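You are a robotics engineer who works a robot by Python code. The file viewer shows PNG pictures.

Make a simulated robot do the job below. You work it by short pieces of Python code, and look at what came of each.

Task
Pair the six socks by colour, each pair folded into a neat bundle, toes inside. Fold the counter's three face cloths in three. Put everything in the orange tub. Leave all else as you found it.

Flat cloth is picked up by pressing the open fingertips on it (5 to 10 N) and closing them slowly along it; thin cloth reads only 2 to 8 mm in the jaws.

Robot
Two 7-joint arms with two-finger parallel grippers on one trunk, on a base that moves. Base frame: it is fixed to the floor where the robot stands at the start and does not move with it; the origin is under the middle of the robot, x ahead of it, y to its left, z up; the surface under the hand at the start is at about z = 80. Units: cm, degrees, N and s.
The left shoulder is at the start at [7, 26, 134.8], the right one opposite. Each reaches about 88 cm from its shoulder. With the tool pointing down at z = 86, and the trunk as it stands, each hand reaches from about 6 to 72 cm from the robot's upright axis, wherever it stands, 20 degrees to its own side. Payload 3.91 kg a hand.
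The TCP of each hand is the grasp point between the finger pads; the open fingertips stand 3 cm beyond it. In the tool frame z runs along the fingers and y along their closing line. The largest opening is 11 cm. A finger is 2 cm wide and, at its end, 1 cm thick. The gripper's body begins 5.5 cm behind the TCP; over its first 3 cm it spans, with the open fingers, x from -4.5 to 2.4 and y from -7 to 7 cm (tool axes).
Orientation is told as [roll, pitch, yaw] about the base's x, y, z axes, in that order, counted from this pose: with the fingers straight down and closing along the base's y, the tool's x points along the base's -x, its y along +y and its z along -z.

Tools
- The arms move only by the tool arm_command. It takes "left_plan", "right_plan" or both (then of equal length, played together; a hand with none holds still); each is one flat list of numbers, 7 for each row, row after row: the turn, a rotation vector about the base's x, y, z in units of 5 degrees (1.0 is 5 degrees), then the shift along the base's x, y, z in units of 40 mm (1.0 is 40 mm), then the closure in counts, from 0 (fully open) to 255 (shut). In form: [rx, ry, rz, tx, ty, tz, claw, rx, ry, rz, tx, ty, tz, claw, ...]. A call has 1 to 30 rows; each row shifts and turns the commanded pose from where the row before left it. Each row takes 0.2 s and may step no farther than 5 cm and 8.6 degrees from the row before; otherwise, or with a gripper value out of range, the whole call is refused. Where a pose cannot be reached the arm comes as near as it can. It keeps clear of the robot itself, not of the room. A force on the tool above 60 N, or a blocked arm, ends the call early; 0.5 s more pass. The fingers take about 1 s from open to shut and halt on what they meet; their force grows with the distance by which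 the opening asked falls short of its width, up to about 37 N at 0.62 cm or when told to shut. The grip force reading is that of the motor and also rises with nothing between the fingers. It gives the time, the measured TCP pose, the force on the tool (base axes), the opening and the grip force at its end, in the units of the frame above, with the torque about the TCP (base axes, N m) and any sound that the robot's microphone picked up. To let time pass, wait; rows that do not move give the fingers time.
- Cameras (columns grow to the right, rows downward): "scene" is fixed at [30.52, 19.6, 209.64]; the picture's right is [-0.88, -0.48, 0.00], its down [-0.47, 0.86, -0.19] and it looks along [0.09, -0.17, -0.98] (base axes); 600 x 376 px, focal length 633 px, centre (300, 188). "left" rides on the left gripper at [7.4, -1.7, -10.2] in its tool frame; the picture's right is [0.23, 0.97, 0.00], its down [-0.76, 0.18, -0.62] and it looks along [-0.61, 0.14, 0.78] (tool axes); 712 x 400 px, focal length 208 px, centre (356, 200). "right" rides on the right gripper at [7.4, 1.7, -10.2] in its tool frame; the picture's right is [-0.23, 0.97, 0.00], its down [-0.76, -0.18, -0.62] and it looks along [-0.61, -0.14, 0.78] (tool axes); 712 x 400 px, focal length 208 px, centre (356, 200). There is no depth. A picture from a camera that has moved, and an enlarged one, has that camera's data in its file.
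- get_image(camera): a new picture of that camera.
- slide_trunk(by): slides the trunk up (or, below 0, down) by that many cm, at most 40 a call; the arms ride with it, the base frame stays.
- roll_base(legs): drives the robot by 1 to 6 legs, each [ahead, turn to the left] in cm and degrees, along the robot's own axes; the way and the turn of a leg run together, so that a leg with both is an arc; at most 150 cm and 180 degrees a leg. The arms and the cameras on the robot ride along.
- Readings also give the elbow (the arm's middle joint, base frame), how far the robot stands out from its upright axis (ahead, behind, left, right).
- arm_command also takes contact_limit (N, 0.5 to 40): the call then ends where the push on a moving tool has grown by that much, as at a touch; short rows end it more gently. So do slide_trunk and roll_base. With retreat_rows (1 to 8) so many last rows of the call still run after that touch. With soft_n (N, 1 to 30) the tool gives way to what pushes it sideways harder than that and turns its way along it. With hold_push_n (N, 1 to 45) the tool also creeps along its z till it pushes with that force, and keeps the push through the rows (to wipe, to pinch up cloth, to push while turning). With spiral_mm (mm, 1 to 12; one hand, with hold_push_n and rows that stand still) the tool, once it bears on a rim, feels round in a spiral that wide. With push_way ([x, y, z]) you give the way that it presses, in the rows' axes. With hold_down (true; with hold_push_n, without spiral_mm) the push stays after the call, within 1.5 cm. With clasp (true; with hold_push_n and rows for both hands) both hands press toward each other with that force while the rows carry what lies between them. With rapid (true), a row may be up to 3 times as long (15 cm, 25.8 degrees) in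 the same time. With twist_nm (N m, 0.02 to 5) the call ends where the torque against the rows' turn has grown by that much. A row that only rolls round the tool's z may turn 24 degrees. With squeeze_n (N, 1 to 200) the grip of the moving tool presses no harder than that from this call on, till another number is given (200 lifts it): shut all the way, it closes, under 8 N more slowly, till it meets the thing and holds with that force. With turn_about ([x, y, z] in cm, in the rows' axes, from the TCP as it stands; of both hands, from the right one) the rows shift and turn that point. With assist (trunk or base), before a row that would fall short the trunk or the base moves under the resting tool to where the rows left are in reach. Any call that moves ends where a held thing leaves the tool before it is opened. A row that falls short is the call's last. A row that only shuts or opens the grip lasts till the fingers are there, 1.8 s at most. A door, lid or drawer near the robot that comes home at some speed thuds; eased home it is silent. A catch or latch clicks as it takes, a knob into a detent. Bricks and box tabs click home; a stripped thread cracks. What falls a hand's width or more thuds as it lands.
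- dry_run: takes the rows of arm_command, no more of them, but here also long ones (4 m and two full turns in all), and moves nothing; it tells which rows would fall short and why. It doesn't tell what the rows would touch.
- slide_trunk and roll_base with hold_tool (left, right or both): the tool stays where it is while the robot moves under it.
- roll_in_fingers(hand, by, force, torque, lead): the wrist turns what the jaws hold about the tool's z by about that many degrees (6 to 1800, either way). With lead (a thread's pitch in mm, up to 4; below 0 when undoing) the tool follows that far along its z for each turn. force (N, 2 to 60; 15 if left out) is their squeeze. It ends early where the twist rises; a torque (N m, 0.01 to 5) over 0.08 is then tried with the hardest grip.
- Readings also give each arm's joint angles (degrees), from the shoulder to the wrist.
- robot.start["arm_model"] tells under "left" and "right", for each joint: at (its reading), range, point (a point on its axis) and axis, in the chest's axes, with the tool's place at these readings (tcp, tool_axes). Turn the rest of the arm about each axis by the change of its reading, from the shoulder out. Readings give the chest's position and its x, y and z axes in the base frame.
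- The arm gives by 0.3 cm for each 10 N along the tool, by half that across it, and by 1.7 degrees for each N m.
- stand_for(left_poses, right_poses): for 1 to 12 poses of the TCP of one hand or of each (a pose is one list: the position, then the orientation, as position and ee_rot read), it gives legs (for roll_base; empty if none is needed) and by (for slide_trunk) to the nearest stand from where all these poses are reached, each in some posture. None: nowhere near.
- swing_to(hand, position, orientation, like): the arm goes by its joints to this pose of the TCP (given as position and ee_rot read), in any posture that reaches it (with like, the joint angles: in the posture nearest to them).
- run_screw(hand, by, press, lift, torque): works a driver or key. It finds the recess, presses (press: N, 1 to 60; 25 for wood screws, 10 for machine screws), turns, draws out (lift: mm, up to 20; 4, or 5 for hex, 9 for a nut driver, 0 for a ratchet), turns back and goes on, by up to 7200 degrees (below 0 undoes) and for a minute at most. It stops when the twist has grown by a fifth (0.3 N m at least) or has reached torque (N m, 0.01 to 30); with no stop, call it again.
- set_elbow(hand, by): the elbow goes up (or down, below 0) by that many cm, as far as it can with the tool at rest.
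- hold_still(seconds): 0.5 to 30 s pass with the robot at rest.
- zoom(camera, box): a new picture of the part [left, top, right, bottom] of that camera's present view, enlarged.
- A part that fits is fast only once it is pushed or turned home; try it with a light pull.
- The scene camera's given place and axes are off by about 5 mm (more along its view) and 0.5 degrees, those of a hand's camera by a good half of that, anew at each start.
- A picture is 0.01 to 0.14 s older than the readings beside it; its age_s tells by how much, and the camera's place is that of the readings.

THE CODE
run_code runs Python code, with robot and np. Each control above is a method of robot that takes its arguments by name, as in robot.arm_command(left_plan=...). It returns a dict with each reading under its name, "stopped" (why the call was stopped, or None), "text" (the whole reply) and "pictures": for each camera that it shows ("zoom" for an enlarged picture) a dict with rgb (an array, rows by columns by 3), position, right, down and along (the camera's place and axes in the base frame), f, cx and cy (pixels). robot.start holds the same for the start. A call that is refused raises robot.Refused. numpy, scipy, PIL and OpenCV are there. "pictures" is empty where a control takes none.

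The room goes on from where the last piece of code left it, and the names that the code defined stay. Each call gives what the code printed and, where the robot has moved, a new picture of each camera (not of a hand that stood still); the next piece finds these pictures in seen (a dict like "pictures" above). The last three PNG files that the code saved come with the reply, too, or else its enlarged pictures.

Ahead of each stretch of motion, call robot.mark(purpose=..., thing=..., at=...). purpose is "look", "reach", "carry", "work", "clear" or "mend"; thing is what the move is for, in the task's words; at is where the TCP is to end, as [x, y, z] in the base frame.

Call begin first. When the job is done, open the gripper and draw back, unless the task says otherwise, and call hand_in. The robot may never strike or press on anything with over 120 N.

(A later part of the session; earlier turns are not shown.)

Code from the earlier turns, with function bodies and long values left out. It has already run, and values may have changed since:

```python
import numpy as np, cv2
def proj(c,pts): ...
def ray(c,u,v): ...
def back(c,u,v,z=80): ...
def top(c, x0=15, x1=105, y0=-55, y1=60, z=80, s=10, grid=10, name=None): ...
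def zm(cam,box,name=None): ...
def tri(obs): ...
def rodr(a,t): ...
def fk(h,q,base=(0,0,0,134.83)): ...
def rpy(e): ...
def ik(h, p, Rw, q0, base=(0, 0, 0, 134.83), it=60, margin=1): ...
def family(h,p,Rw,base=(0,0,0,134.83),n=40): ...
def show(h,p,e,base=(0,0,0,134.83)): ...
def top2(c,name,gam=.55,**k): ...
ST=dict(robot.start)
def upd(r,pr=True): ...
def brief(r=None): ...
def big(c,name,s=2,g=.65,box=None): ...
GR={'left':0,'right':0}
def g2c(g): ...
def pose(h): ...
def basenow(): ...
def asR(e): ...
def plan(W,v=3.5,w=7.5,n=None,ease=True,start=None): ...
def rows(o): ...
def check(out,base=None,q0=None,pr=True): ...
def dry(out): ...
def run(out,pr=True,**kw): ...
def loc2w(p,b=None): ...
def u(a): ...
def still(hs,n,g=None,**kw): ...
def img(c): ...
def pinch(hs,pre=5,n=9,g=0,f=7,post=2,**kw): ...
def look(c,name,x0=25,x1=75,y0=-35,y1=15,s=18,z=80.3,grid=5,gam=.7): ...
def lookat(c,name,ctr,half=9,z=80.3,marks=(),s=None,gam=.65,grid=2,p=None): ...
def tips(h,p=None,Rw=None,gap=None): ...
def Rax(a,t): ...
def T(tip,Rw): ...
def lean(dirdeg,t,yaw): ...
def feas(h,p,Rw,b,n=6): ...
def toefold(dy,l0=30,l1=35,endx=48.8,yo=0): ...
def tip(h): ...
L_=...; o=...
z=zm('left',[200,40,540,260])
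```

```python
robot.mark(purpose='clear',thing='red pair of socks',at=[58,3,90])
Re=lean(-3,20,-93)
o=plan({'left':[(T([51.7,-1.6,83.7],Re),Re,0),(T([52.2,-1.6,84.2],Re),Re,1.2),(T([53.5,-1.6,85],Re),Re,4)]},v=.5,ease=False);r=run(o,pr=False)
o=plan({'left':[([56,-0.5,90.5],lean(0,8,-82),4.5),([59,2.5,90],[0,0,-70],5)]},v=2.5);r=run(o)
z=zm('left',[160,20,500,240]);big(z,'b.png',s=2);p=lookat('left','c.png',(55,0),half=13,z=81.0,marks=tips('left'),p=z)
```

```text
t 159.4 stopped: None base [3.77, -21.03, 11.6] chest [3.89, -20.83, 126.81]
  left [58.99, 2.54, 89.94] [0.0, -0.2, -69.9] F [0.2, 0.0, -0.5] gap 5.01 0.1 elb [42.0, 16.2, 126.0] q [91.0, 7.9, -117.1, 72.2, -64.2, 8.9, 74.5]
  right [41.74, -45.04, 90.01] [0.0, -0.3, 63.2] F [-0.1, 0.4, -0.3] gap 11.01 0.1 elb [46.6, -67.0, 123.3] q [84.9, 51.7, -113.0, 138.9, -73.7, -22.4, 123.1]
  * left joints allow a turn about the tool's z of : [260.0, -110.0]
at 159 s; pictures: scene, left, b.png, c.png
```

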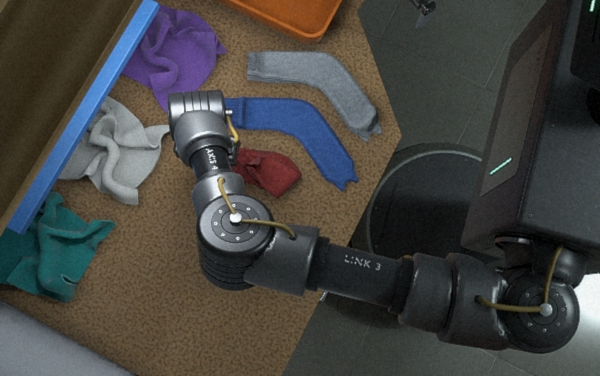

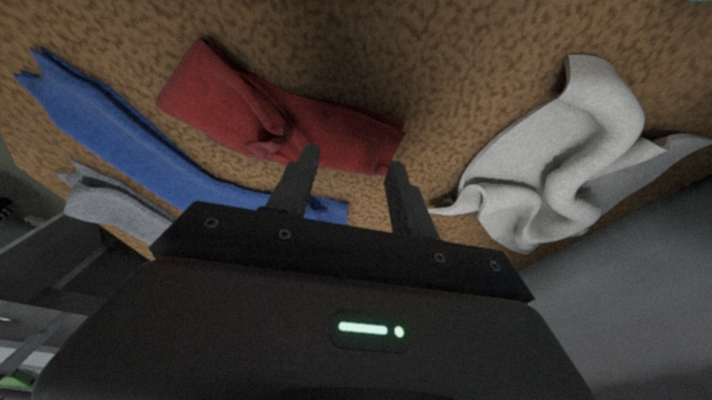

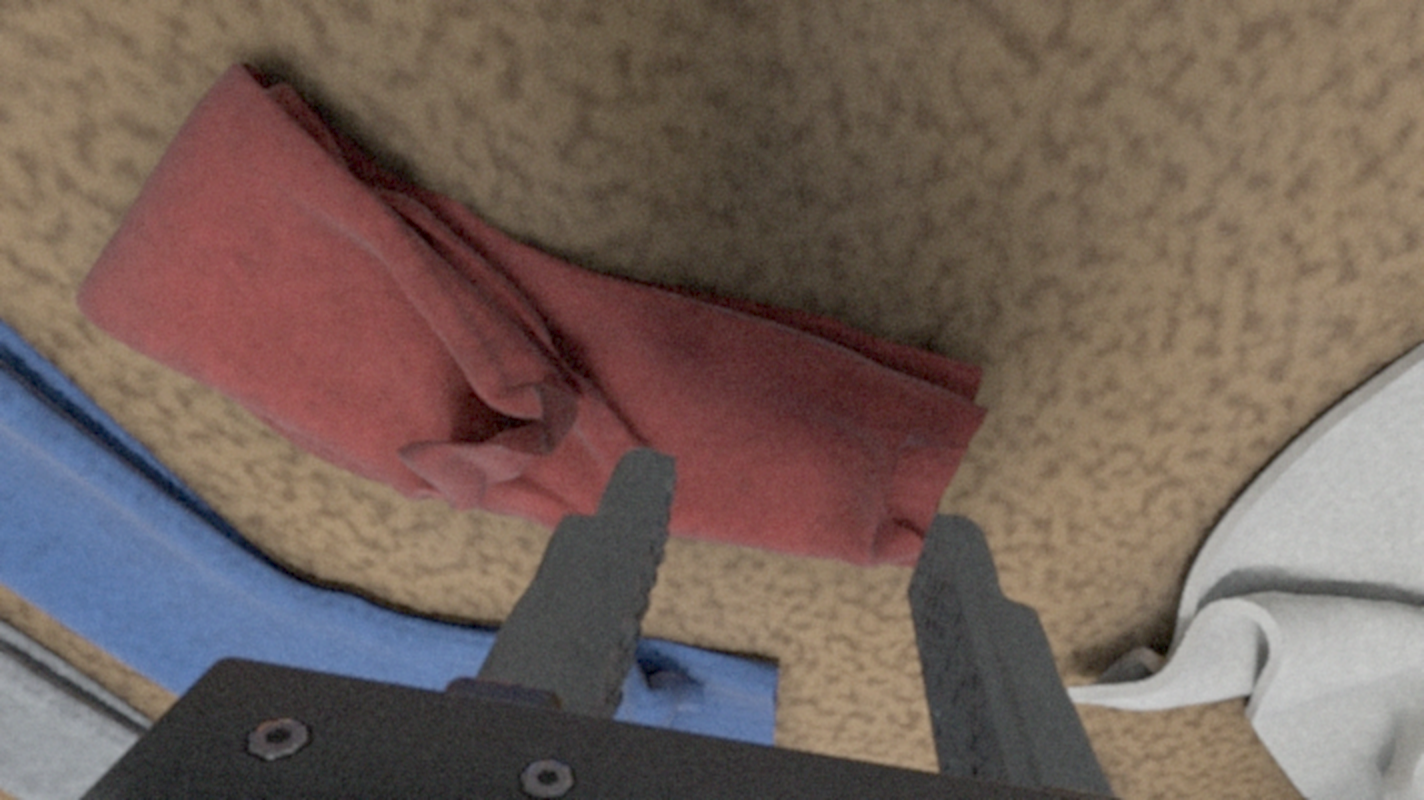

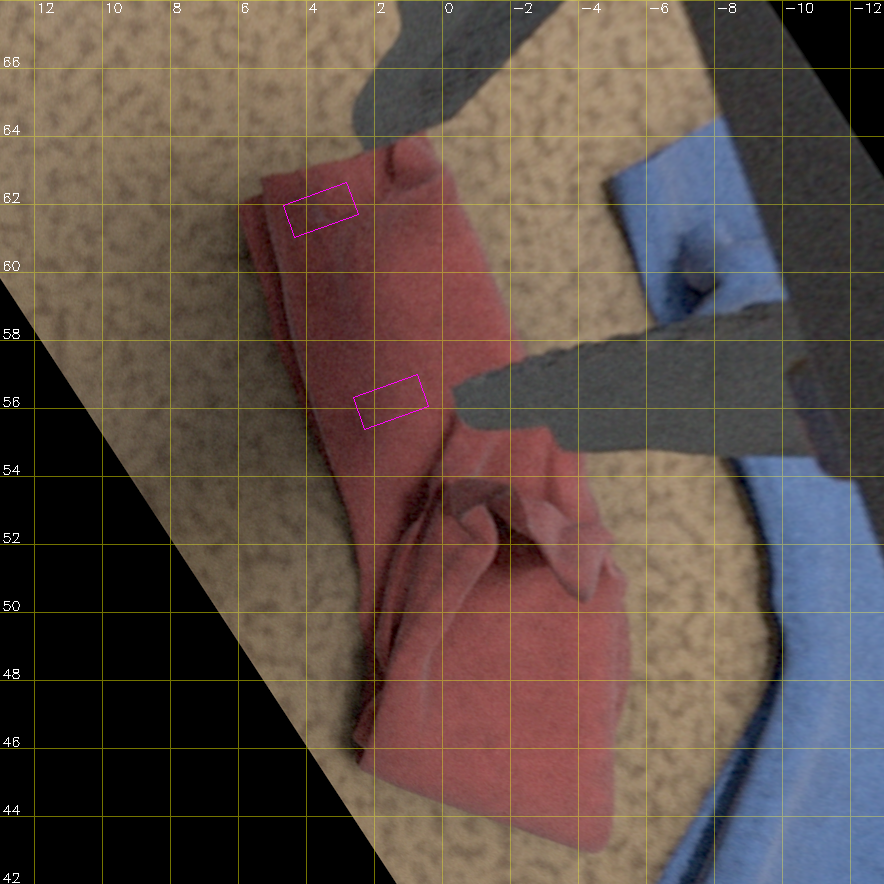

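```python
robot.mark(purpose='reach',thing='red pair of socks (cuffs)',at=[61.7,2.5,83.2])
Rc=lean(18,4,-72)
o=plan({'left':[(T([61.6,2.5,82.0],Rc),Rc,4.9)]},v=2);r=run(o)
z=zm('left',[250,70,470,220]);big(z,'b.png',s=2);p=lookat('left','c.png',(60,2),half=7,z=80.6,marks=tips('left'),p=z,grid=1)
```

```text
t 160.8 stopped: None base [3.77, -21.03, 11.6] chest [3.88, -20.79, 126.81]
  left [61.74, 2.56, 85.02] [-4.1, -0.1, -72.3] F [-0.2, 0.3, -0.2] gap 5.01 0.0 elb [42.7, 10.6, 121.5] q [84.6, -0.9, -123.6, 48.7, -62.1, 20.6, 61.1]
  right [41.74, -45.0, 90.02] [0.0, -0.3, 63.2] F [0.2, 0.5, -0.4] gap 11.01 0.0 elb [46.6, -67.0, 123.3] q [84.9, 51.7, -113.0, 138.9, -73.7, -22.4, 123.1]
  * left joints allow a turn about the tool's z of : [250.0, -140.0]
at 161 s; pictures: scene, left, b.png, c.png
```

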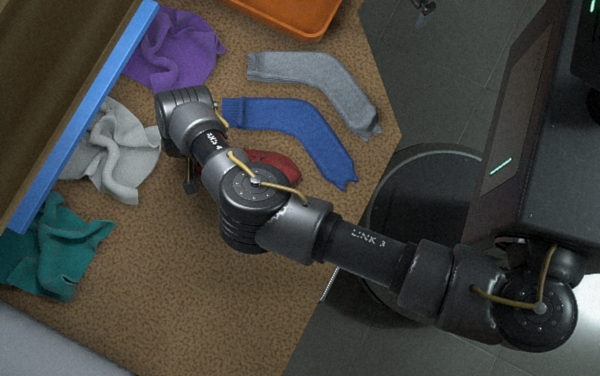

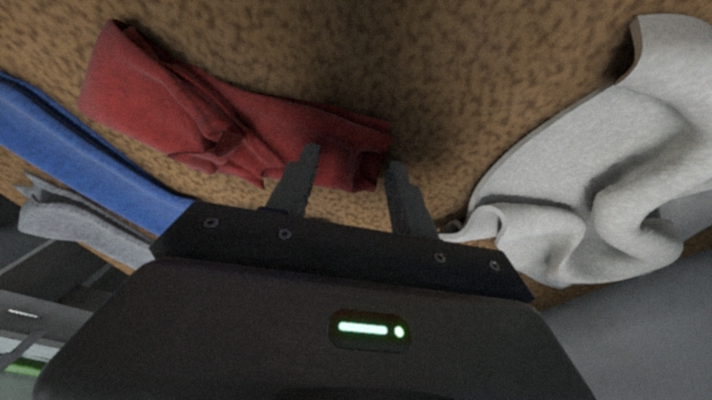

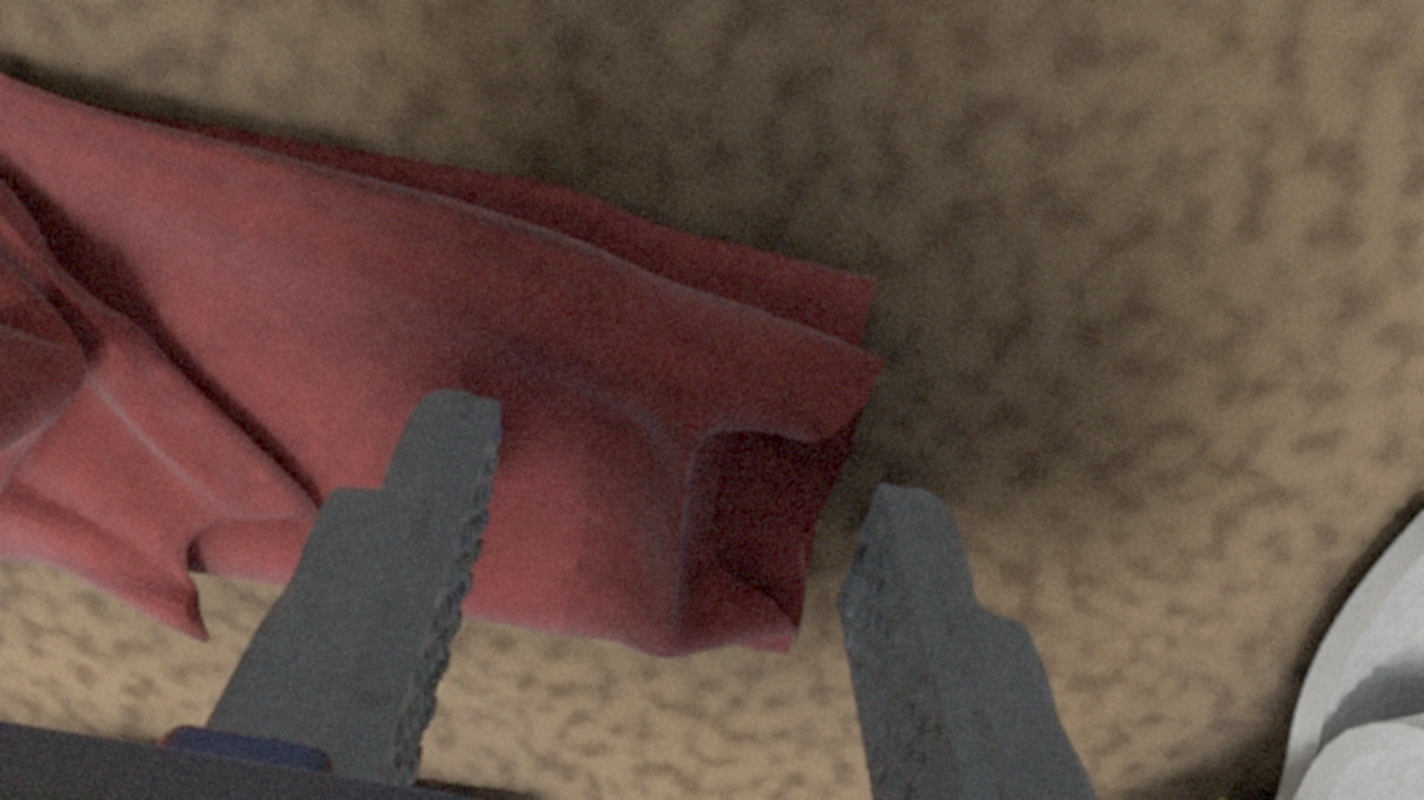

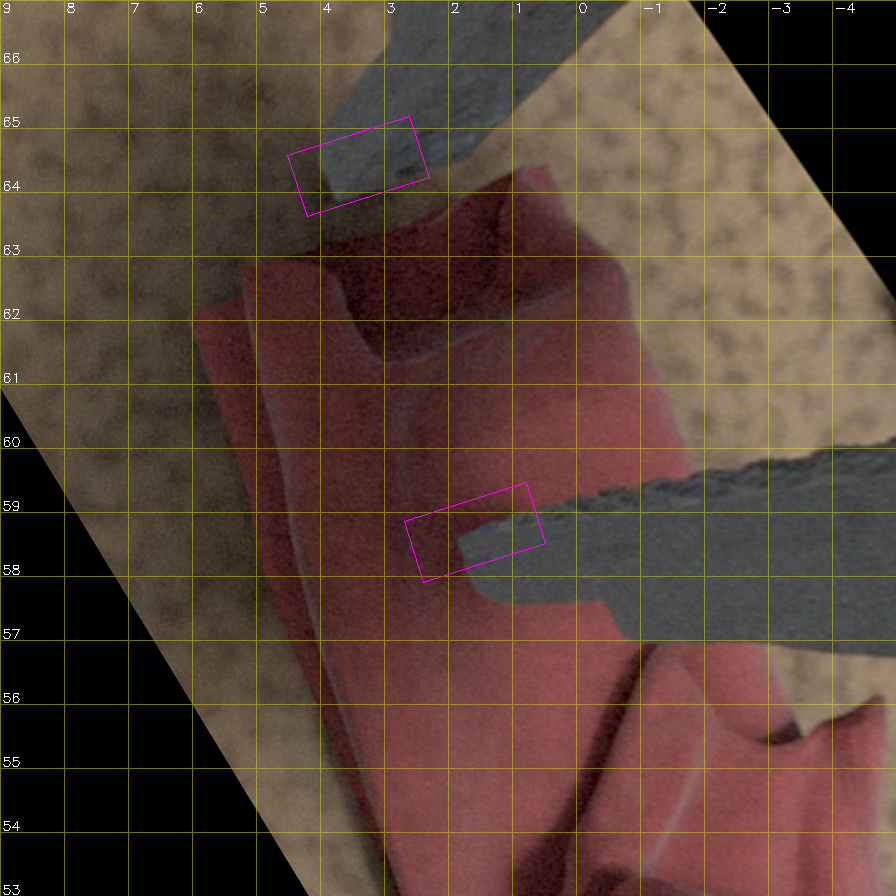

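```python
def pinch2(S_,pre=5,n=8,f=7,post=3,**kw):
    """S_: {hand: total shift while closing}"""
    pl={}
    for h,sh in S_.items():
        cs=np.r_[np.full(pre,GR[h]),np.linspace(GR[h],255,n+1)[1:].round(),np.full(post,255)]
        A=np.zeros((len(cs),7));A[:,6]=cs;A[pre:pre+n,3:6]=np.array(sh,float)/n/4
        pl[h+'_plan']=[float(x) for x in A.ravel()];GR[h]=255
    return upd(robot.arm_command(**pl,hold_push_n=f,**kw))
o=plan({'left':[(T([61.55,2.5,80.8],Rc),Rc,4.9)]},v=1,ease=False);r=run(o,pr=False)
r=pinch2({'left':-1.5*u(18)},push_way=[0,0,-1])
print(tip('left'))
z=zm('left',[270,80,450,210]);big(z,'a.png',s=2)
```

```text
t 165.0 stopped: None base [3.77, -21.03, 11.6] chest [3.85, -20.84, 126.81]
  left [60.55, 2.12, 83.3] [-3.9, 0.2, -71.6] F [3.5, 0.7, 7.3] gap 0.69 12.8 elb [42.5, 11.2, 120.4] q [82.8, 0.1, -122.2, 51.2, -61.7, 16.9, 63.0]
  right [41.71, -45.05, 90.03] [0.0, -0.3, 63.2] F [-0.1, 0.6, -0.2] gap 11.01 0.1 elb [46.6, -67.0, 123.3] q [84.9, 51.7, -113.0, 138.9, -73.7, -22.4, 123.1]
  * left_mean force : [3.06, 1.1, 6.74]
  * right_mean force : [-0.08, 0.61, -0.11]
  * left joints allow a turn about the tool's z of : [250.0, -130.0]
[60.35308796  2.06550669 80.3069654 ]
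at 165 s; pictures: scene, left, a.png
```

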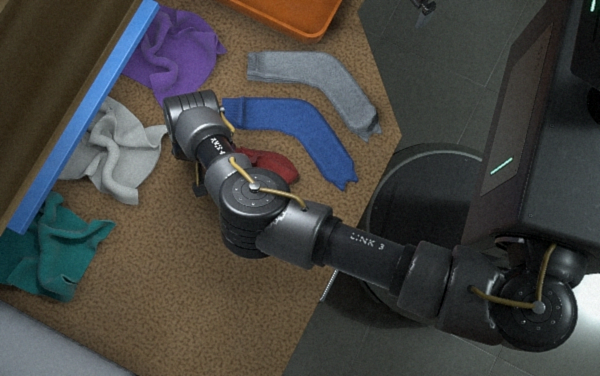

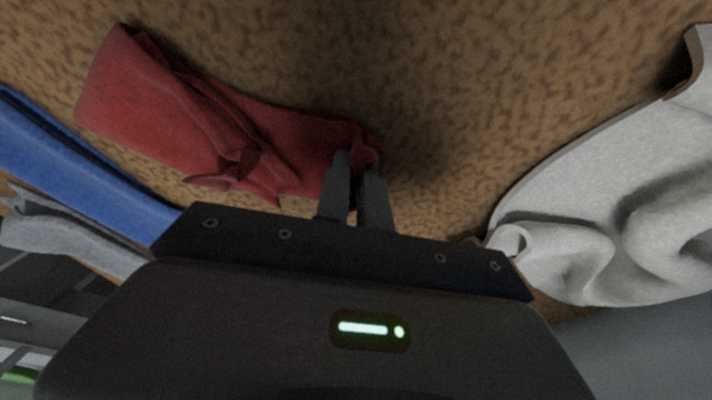

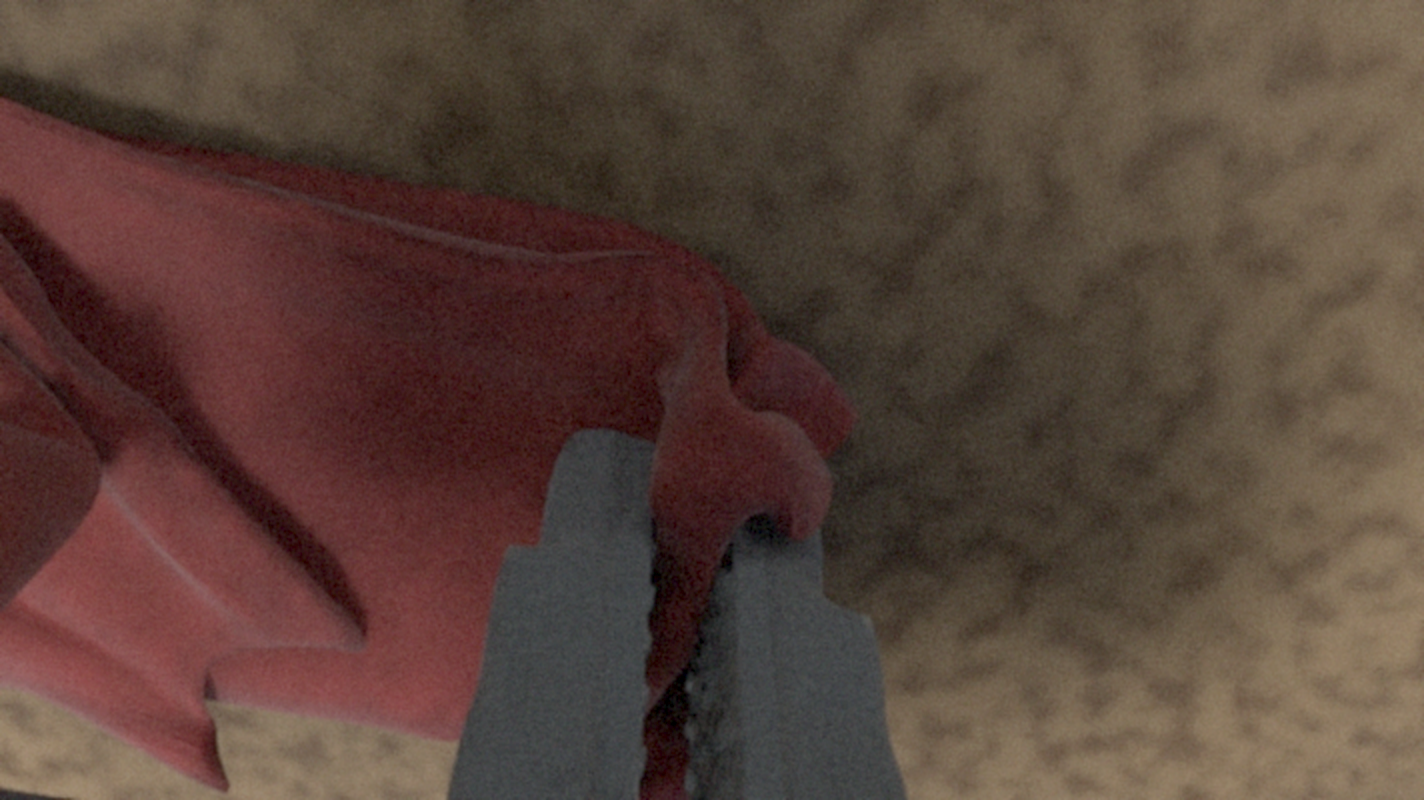

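```python
robot.mark(purpose='work',thing='red pair of socks (fold the cuffs over)',at=[50.5,-1.2,87.5])
L_=[([59.5,1.7,84],lean(18,0,-73)),([55.8,.4,86.8],lean(190,8,-79)),([52.5,-.7,86],lean(185,14,-85)),([51.2,-1.1,84.6],lean(183,16,-87))]
o=plan({'left':[(T(p_,R_),R_) for p_,R_ in L_]},v=1.5,w=5);check(o);r=run(o)
z=zm('left',[230,40,530,240]);big(z,'b.png',s=2);p=lookat('left','c.png',(51,-1),half=10,z=81.5,marks=tips('left'),p=z)
```

```text
left rows 12 maxerr 0.02 elbow max [ 43.  19. 126.] min [ 41.  11. 120.] wrist max [ 61.   1. 116.] end q [  89.   13. -119.  105.  -60.  -24.   82.]
t 167.8 stopped: None base [3.77, -21.03, 11.6] chest [3.89, -20.79, 126.92]
  left [50.15, -1.21, 87.19] [15.8, 0.2, -87.2] F [0.0, 0.3, 0.1] gap 0.63 10.4 elb [41.1, 18.9, 124.4] q [88.4, 12.1, -118.8, 105.3, -60.0, -24.7, 81.8]
  right [41.74, -45.01, 90.02] [0.0, -0.3, 63.2] F [-0.3, 0.4, 0.0] gap 11.01 0.0 elb [46.6, -67.0, 123.3] q [84.7, 51.7, -113.0, 138.8, -73.6, -22.5, 123.0]
  * left joints allow a turn about the tool's z of : [260.0, -90.0]
at 168 s; pictures: scene, left, b.png, c.png
```

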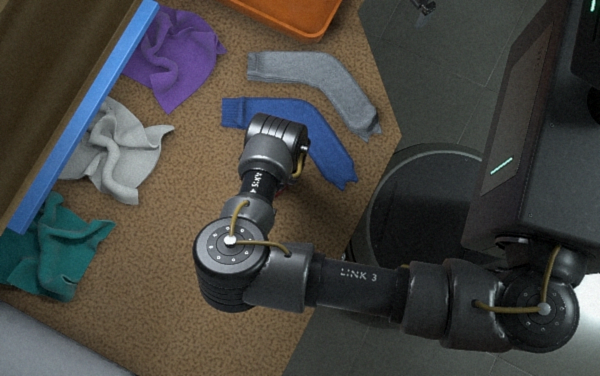

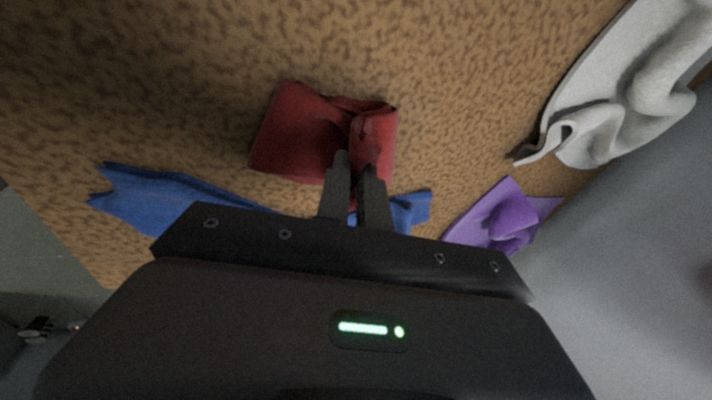

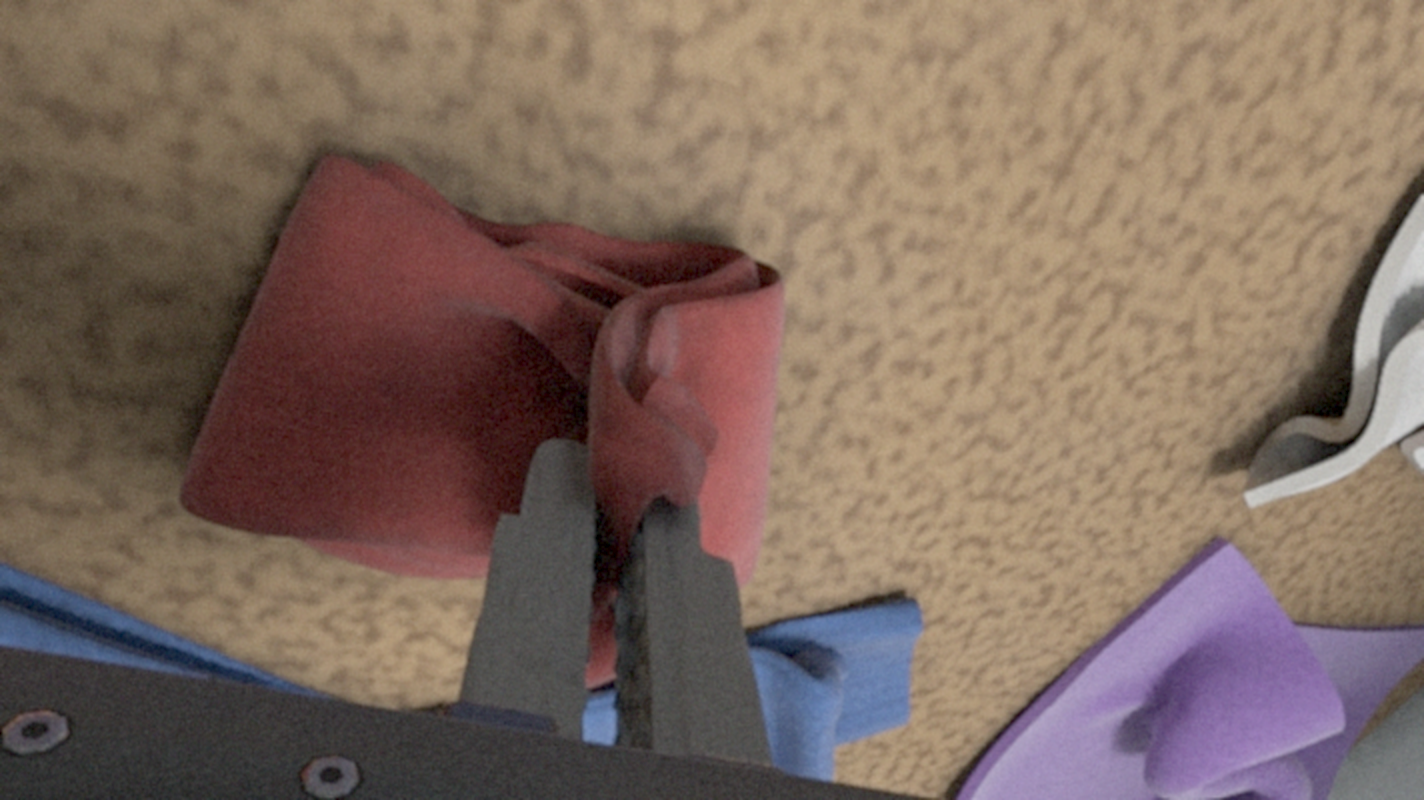

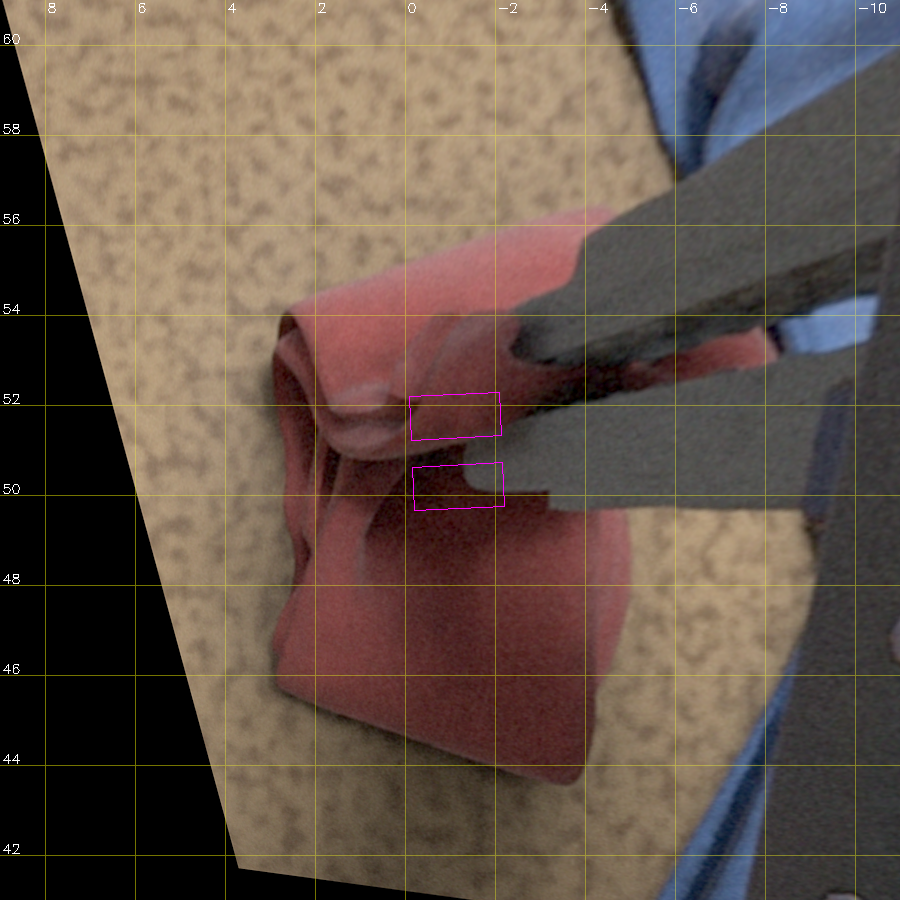

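```python
Rv=lean(183,4,-87)
o=plan({'left':[(T([49.7,-0.9,84.1],Rv),Rv,0)]},v=.8,w=4,ease=False);r=run(o,pr=False)
o=plan({'left':[(T([50.6,-0.85,84.3],Rv),Rv,4.8)]},n=6,ease=False);r=run(o)
z=zm('left',[230,40,500,230]);big(z,'b.png',s=2)
```

```text
t 170.9 stopped: None base [3.77, -21.03, 11.6] chest [3.89, -20.82, 126.92]
  left [50.37, -0.86, 87.26] [4.1, -0.1, -87.0] F [-0.2, 0.0, -0.1] gap 4.83 0.0 elb [41.2, 18.5, 124.6] q [88.6, 11.6, -116.8, 96.8, -62.2, -8.4, 75.6]
  right [41.74, -45.03, 90.01] [0.0, -0.3, 63.2] F [-0.2, 0.5, 0.0] gap 11.01 0.0 elb [46.6, -67.0, 123.3] q [84.7, 51.7, -113.0, 138.8, -73.6, -22.5, 123.0]
  * left joints allow a turn about the tool's z of : [260.0, -100.0]
at 171 s; pictures: scene, left, b.png
```

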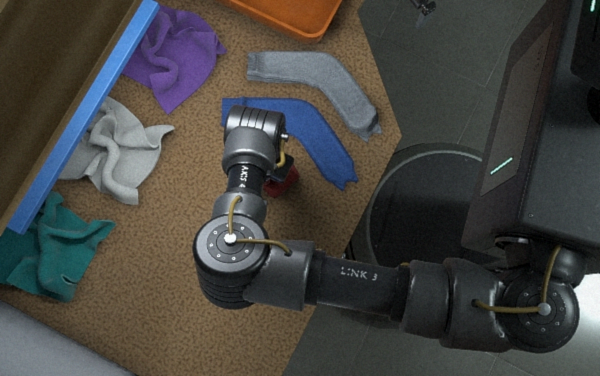

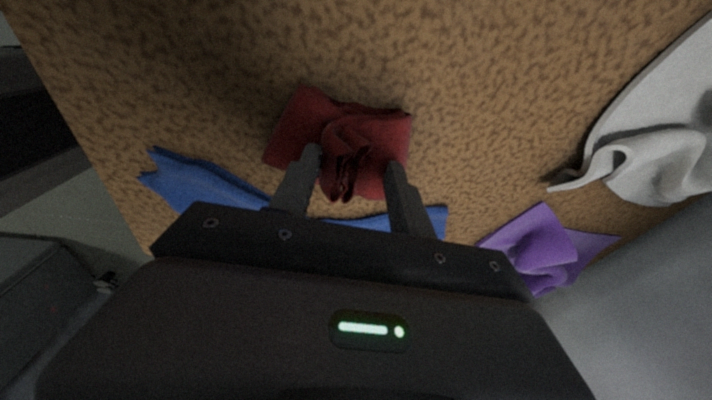

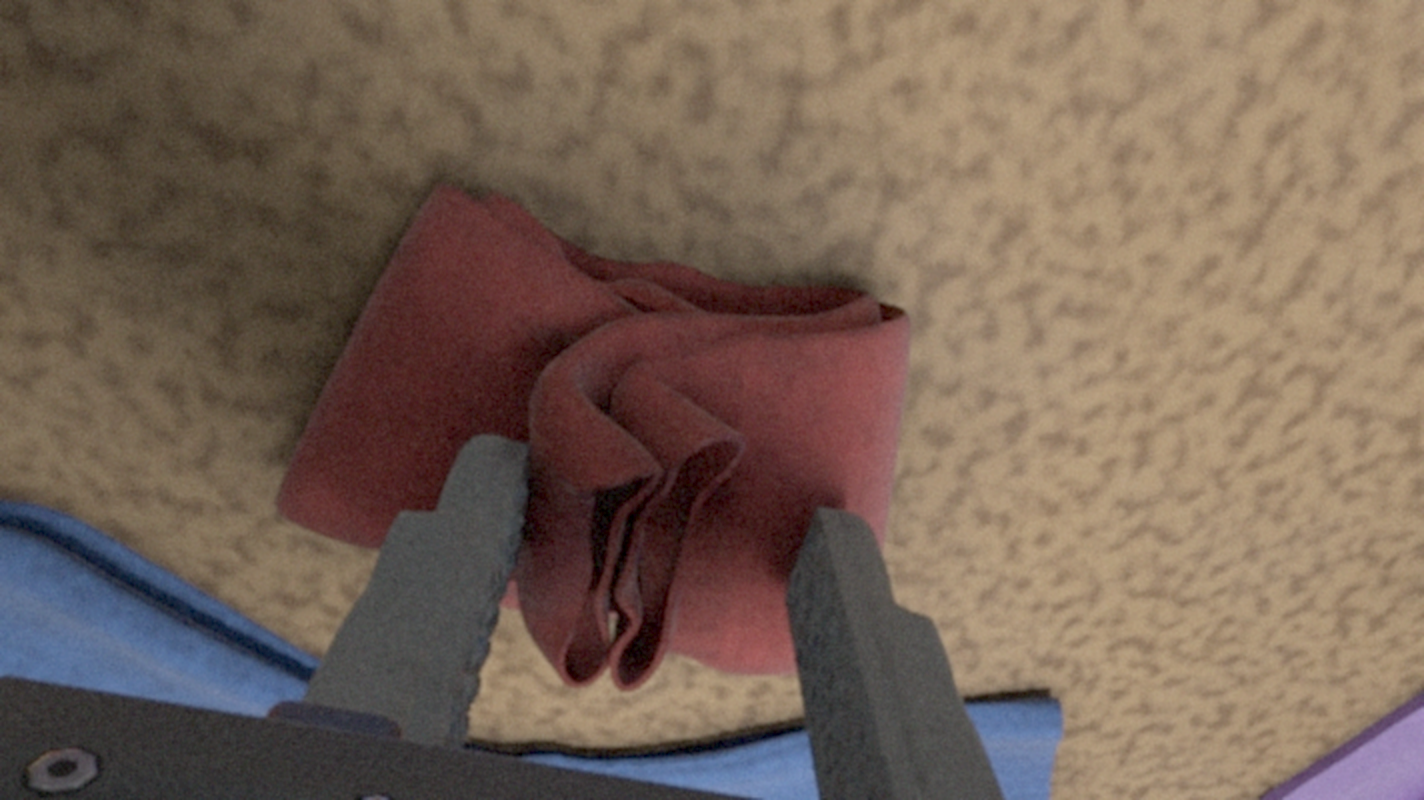

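```python
robot.mark(purpose='work',thing='red pair of socks (stroke the cuffs flat)',at=[43,-1,86.6])
Rs=lean(3,10,-87)
o=plan({'left':[(T([48,-.9,84.2],Rs),Rs,4.8),(T([43.5,-1.1,83.7],Rs),Rs,4.8)]},v=1.0,w=5);r=run(o)
z=zm('left',[300,40,570,230]);big(z,'b.png',s=2)
```

```text
t 173.2 stopped: None base [3.77, -21.03, 11.6] chest [3.9, -20.82, 126.74]
  left [44.0, -1.05, 86.71] [-10.1, 0.2, -87.0] F [0.3, 0.0, -0.4] gap 4.83 0.1 elb [41.1, 18.7, 123.6] q [87.4, 11.8, -116.3, 99.7, -66.1, 2.9, 78.2]
  right [41.74, -45.04, 90.01] [0.0, -0.3, 63.2] F [-0.3, 0.5, -0.1] gap 11.01 0.0 elb [46.6, -67.0, 123.3] q [85.0, 51.8, -112.9, 139.0, -73.8, -22.2, 123.2]
  * left joints allow a turn about the tool's z of : [260.0, -100.0]
at 173 s; pictures: scene, left, b.png
```

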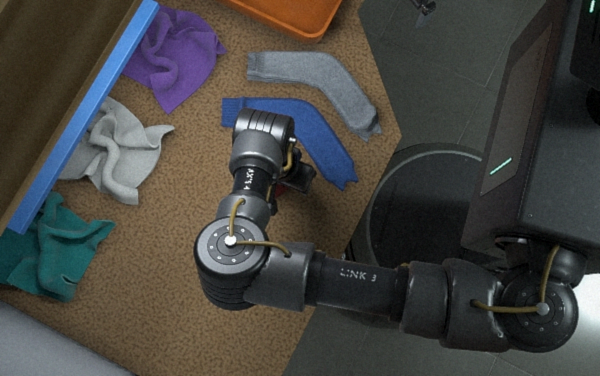

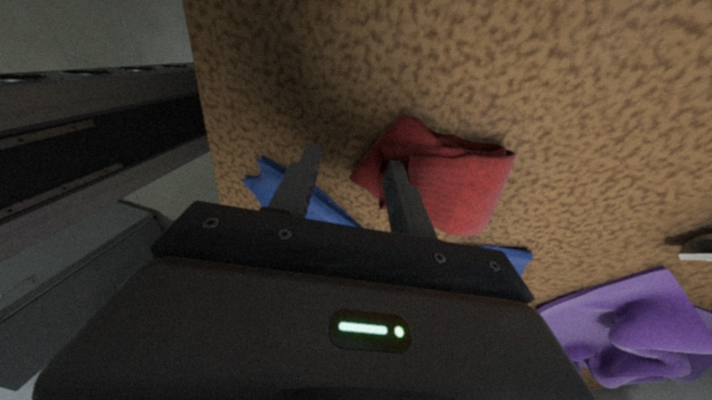

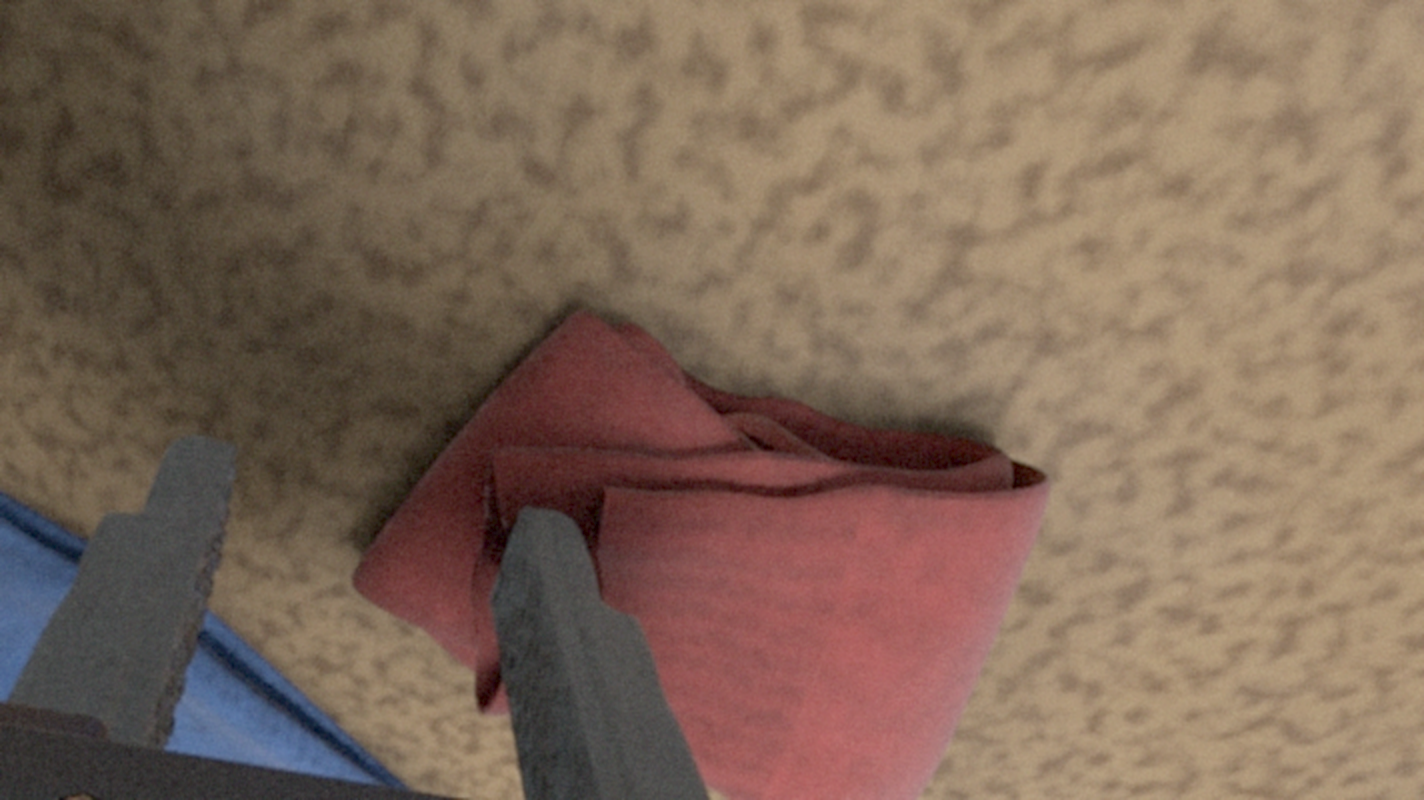

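```python
robot.mark(purpose='reach',thing='blue pair of socks (toes)',at=[35.7,-8.2,83.3])
Rt=lean(153,4,-117)
o=plan({'left':[(T([42.5,-1.5,87],lean(3,6,-92)),lean(3,6,-92),5),(T([36.5,-7.3,85.5],Rt),Rt,5),(T([35.9,-8.3,82],Rt),Rt,5)]},v=2.8);check(o);r=run(o)
z=zm('left',[250,70,470,220]);p=lookat('left','c.png',(37,-8),half=7,z=80.5,marks=tips('left'),p=z,grid=1)
z=zm('scene',[220,90,380,220]);big(z,'b.png',s=2)
```

```text
left rows 8 maxerr 0.0 elbow max [ 43.  19. 126.] min [ 41.  13. 121.] wrist max [ 48.  -1. 117.] end q [  83.    2. -120.  120.  -66.  -24.   76.]
t 175.5 stopped: None base [3.77, -21.03, 11.6] chest [3.88, -20.82, 126.71]
  left [35.71, -8.25, 84.97] [3.9, 0.1, -116.7] F [0.1, -0.1, 0.0] gap 5.13 0.2 elb [42.4, 12.5, 120.8] q [83.3, 2.2, -119.4, 119.9, -66.0, -24.1, 76.5]
  right [41.74, -45.02, 90.02] [0.0, -0.3, 63.2] F [-0.6, 0.6, -0.1] gap 11.01 0.0 elb [46.7, -67.0, 123.3] q [85.1, 51.7, -112.9, 139.1, -73.8, -22.2, 123.3]
  * left joints allow a turn about the tool's z of : [250.0, -100.0]
at 176 s; pictures: scene, left, c.png, b.png
```

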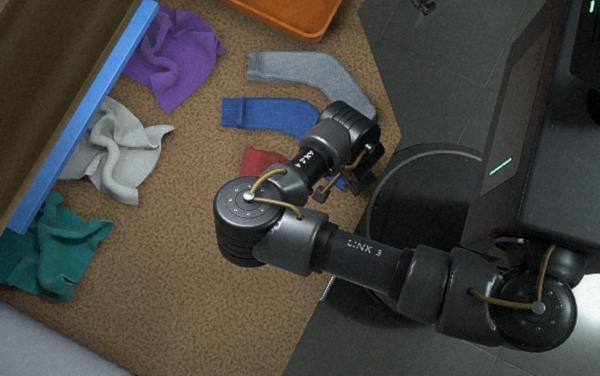

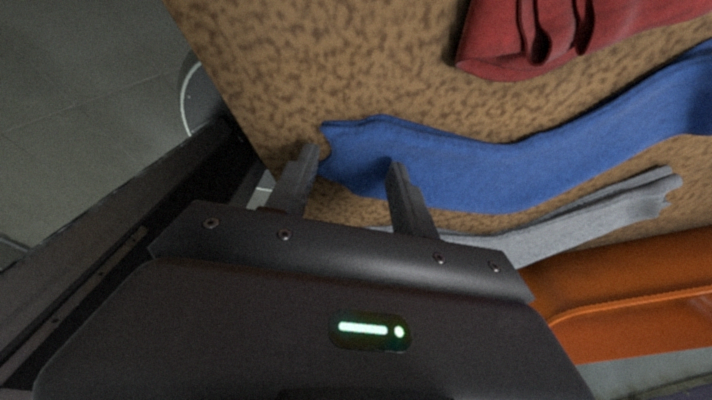

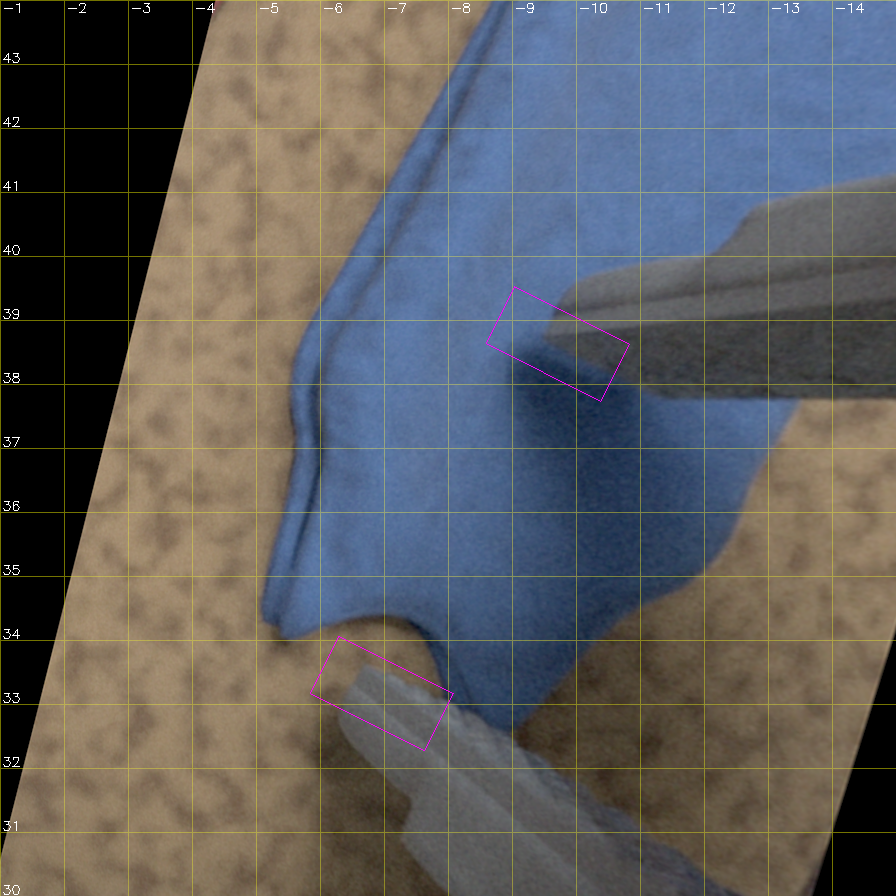

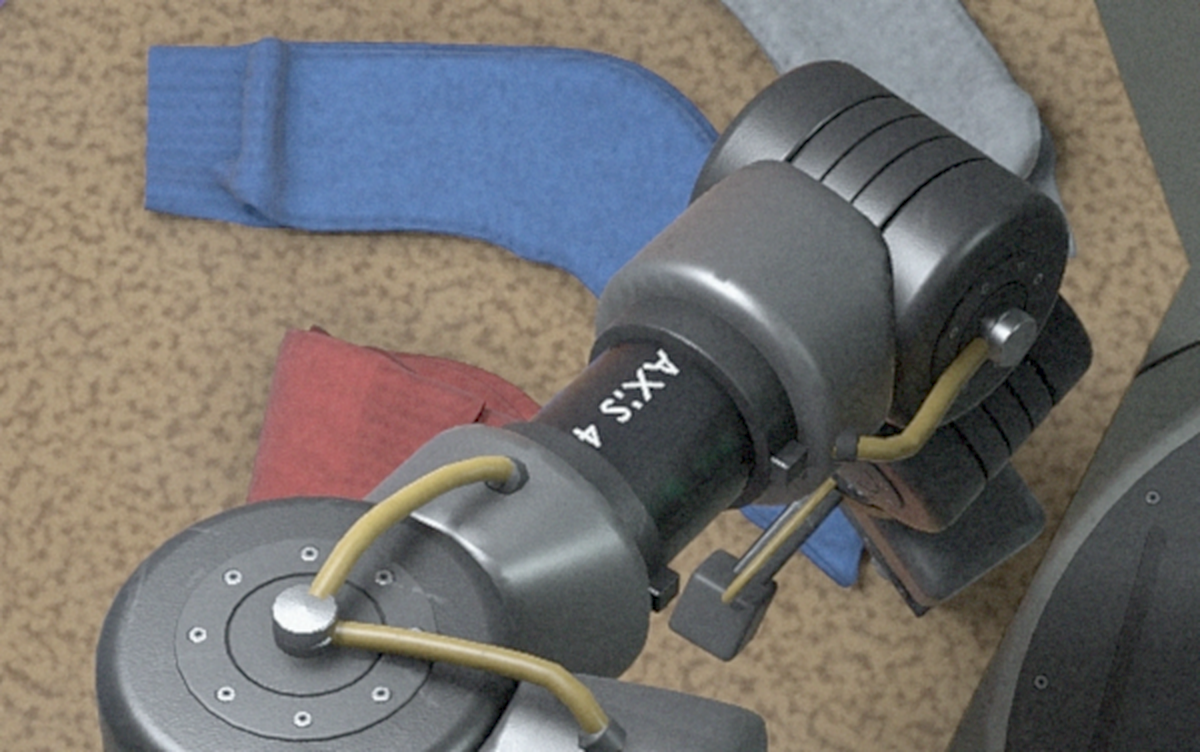

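```python
o=plan({'left':[(T([35.95,-8.15,80.8],Rt),Rt,5)]},v=1,ease=False);r=run(o,pr=False)
r=pinch2({'left':1.7*u(-27)},push_way=[0,0,-1])
print(tip('left'))
z=zm('left',[270,80,450,210]);big(z,'a.png',s=2)
if ST['left_finger_gap']>0.52:
    robot.mark(purpose='work',thing='blue pair of socks (fold the toes in)',at=[50.6,-13.4,86])
    L_=[([39,-9.7,84.2],lean(153,0,-115)),([44,-11.8,87.3],lean(-15,5,-106)),([48.5,-13,85.8],lean(-8,8,-98)),([50.3,-13.4,83.1],lean(-3,6,-94))]
    o=plan({'left':[(T(p_,R_),R_) for p_,R_ in L_]},v=1.7,w=6);check(o);r=run(o)
    z=zm('left',[200,40,540,260]);big(z,'b.png',s=2);p=lookat('left','c.png',(50,-13),half=10,z=81.3,marks=tips('left'),p=z)
```

```text
t 180.1 stopped: None base [3.76, -21.03, 11.6] chest [3.77, -20.81, 126.71]
  left [37.22, -8.79, 83.31] [3.7, -0.3, -117.3] F [-2.0, 1.4, 7.2] gap 0.48 36.9 elb [42.1, 12.6, 119.5] q [81.3, 2.5, -119.2, 114.2, -64.4, -23.1, 70.2]
  right [41.66, -45.02, 90.06] [0.0, -0.3, 63.2] F [-0.2, 0.7, -0.1] gap 11.01 0.1 elb [46.7, -67.0, 123.3] q [85.0, 51.7, -112.9, 139.1, -73.8, -22.2, 123.3]
  * left_mean force : [-2.52, 1.97, 7.1]
  * right_mean force : [-0.34, 0.74, -0.15]
  * left joints allow a turn about the tool's z of : [250.0, -100.0]
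[37.38484416 -8.89272235 80.31629418]
at 180 s; pictures: scene, left, a.png
```

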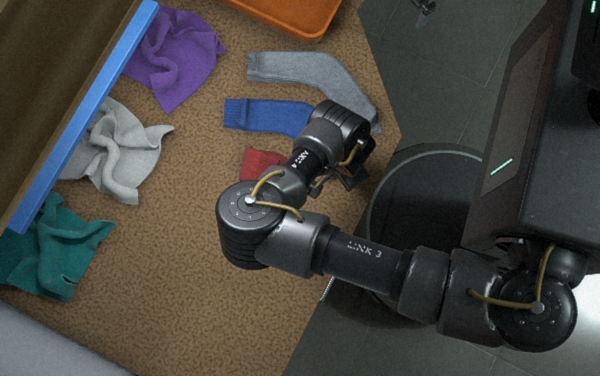

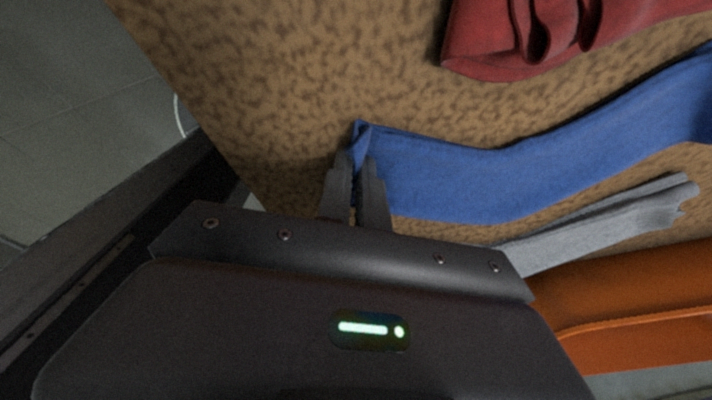

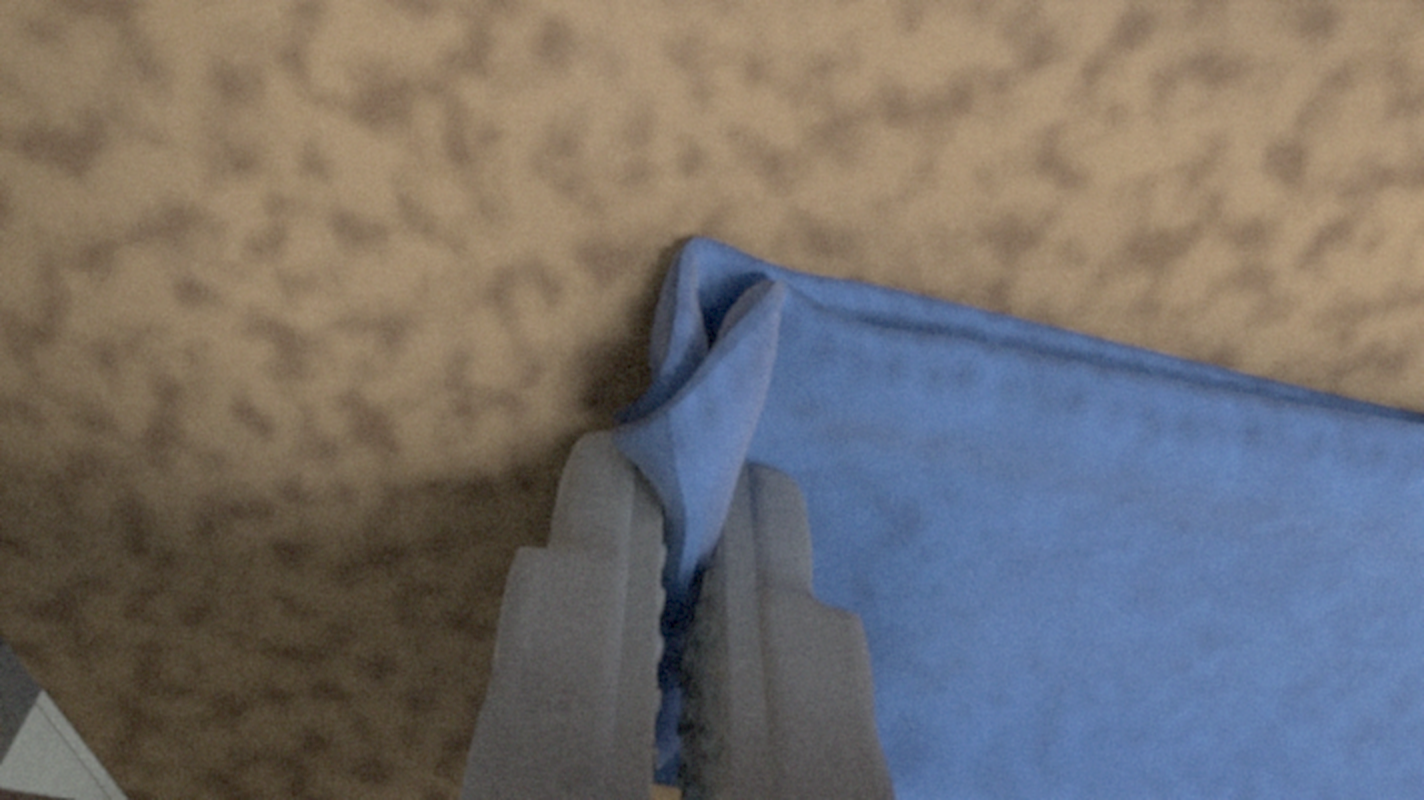

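```python
robot.mark(purpose='work',thing='blue pair of socks (fold the toes in)',at=[50.3,-13.3,86])
L_=[([39,-9.7,84.2],lean(153,0,-115)),([43.8,-11.7,87.3],lean(-15,5,-106)),([48.2,-12.9,85.8],lean(-8,8,-98)),([49.9,-13.3,83.1],lean(-3,6,-94))]
o=plan({'left':[(T(p_,R_),R_) for p_,R_ in L_]},v=1.7,w=6);check(o);r=run(o)
z=zm('left',[200,40,540,260]);big(z,'b.png',s=2);p=lookat('left','c.png',(50,-13),half=10,z=81.3,marks=tips('left'),p=z)
```

```text
left rows 13 maxerr 0.01 elbow max [ 43.  13. 126.] min [ 42.   6. 120.] wrist max [ 52.  -8. 117.] end q [  85.   -8. -115.   76.  -68.    7.   69.]
t 183.1 stopped: None base [3.77, -21.03, 11.6] chest [3.9, -20.84, 126.71]
  left [50.3, -13.4, 85.82] [-5.7, -0.1, -94.0] F [0.1, 0.4, -0.1] gap 0.48 36.9 elb [43.1, 5.8, 121.7] q [84.1, -7.8, -113.4, 75.6, -68.7, 5.1, 68.8]
  right [41.74, -45.04, 90.01] [0.0, -0.3, 63.2] F [-0.2, 0.6, -0.3] gap 11.01 0.0 elb [46.6, -67.0, 123.3] q [85.1, 51.7, -112.9, 139.1, -73.8, -22.2, 123.3]
  * left joints allow a turn about the tool's z of : [260.0, -110.0]
at 183 s; pictures: scene, left, b.png, c.png
```

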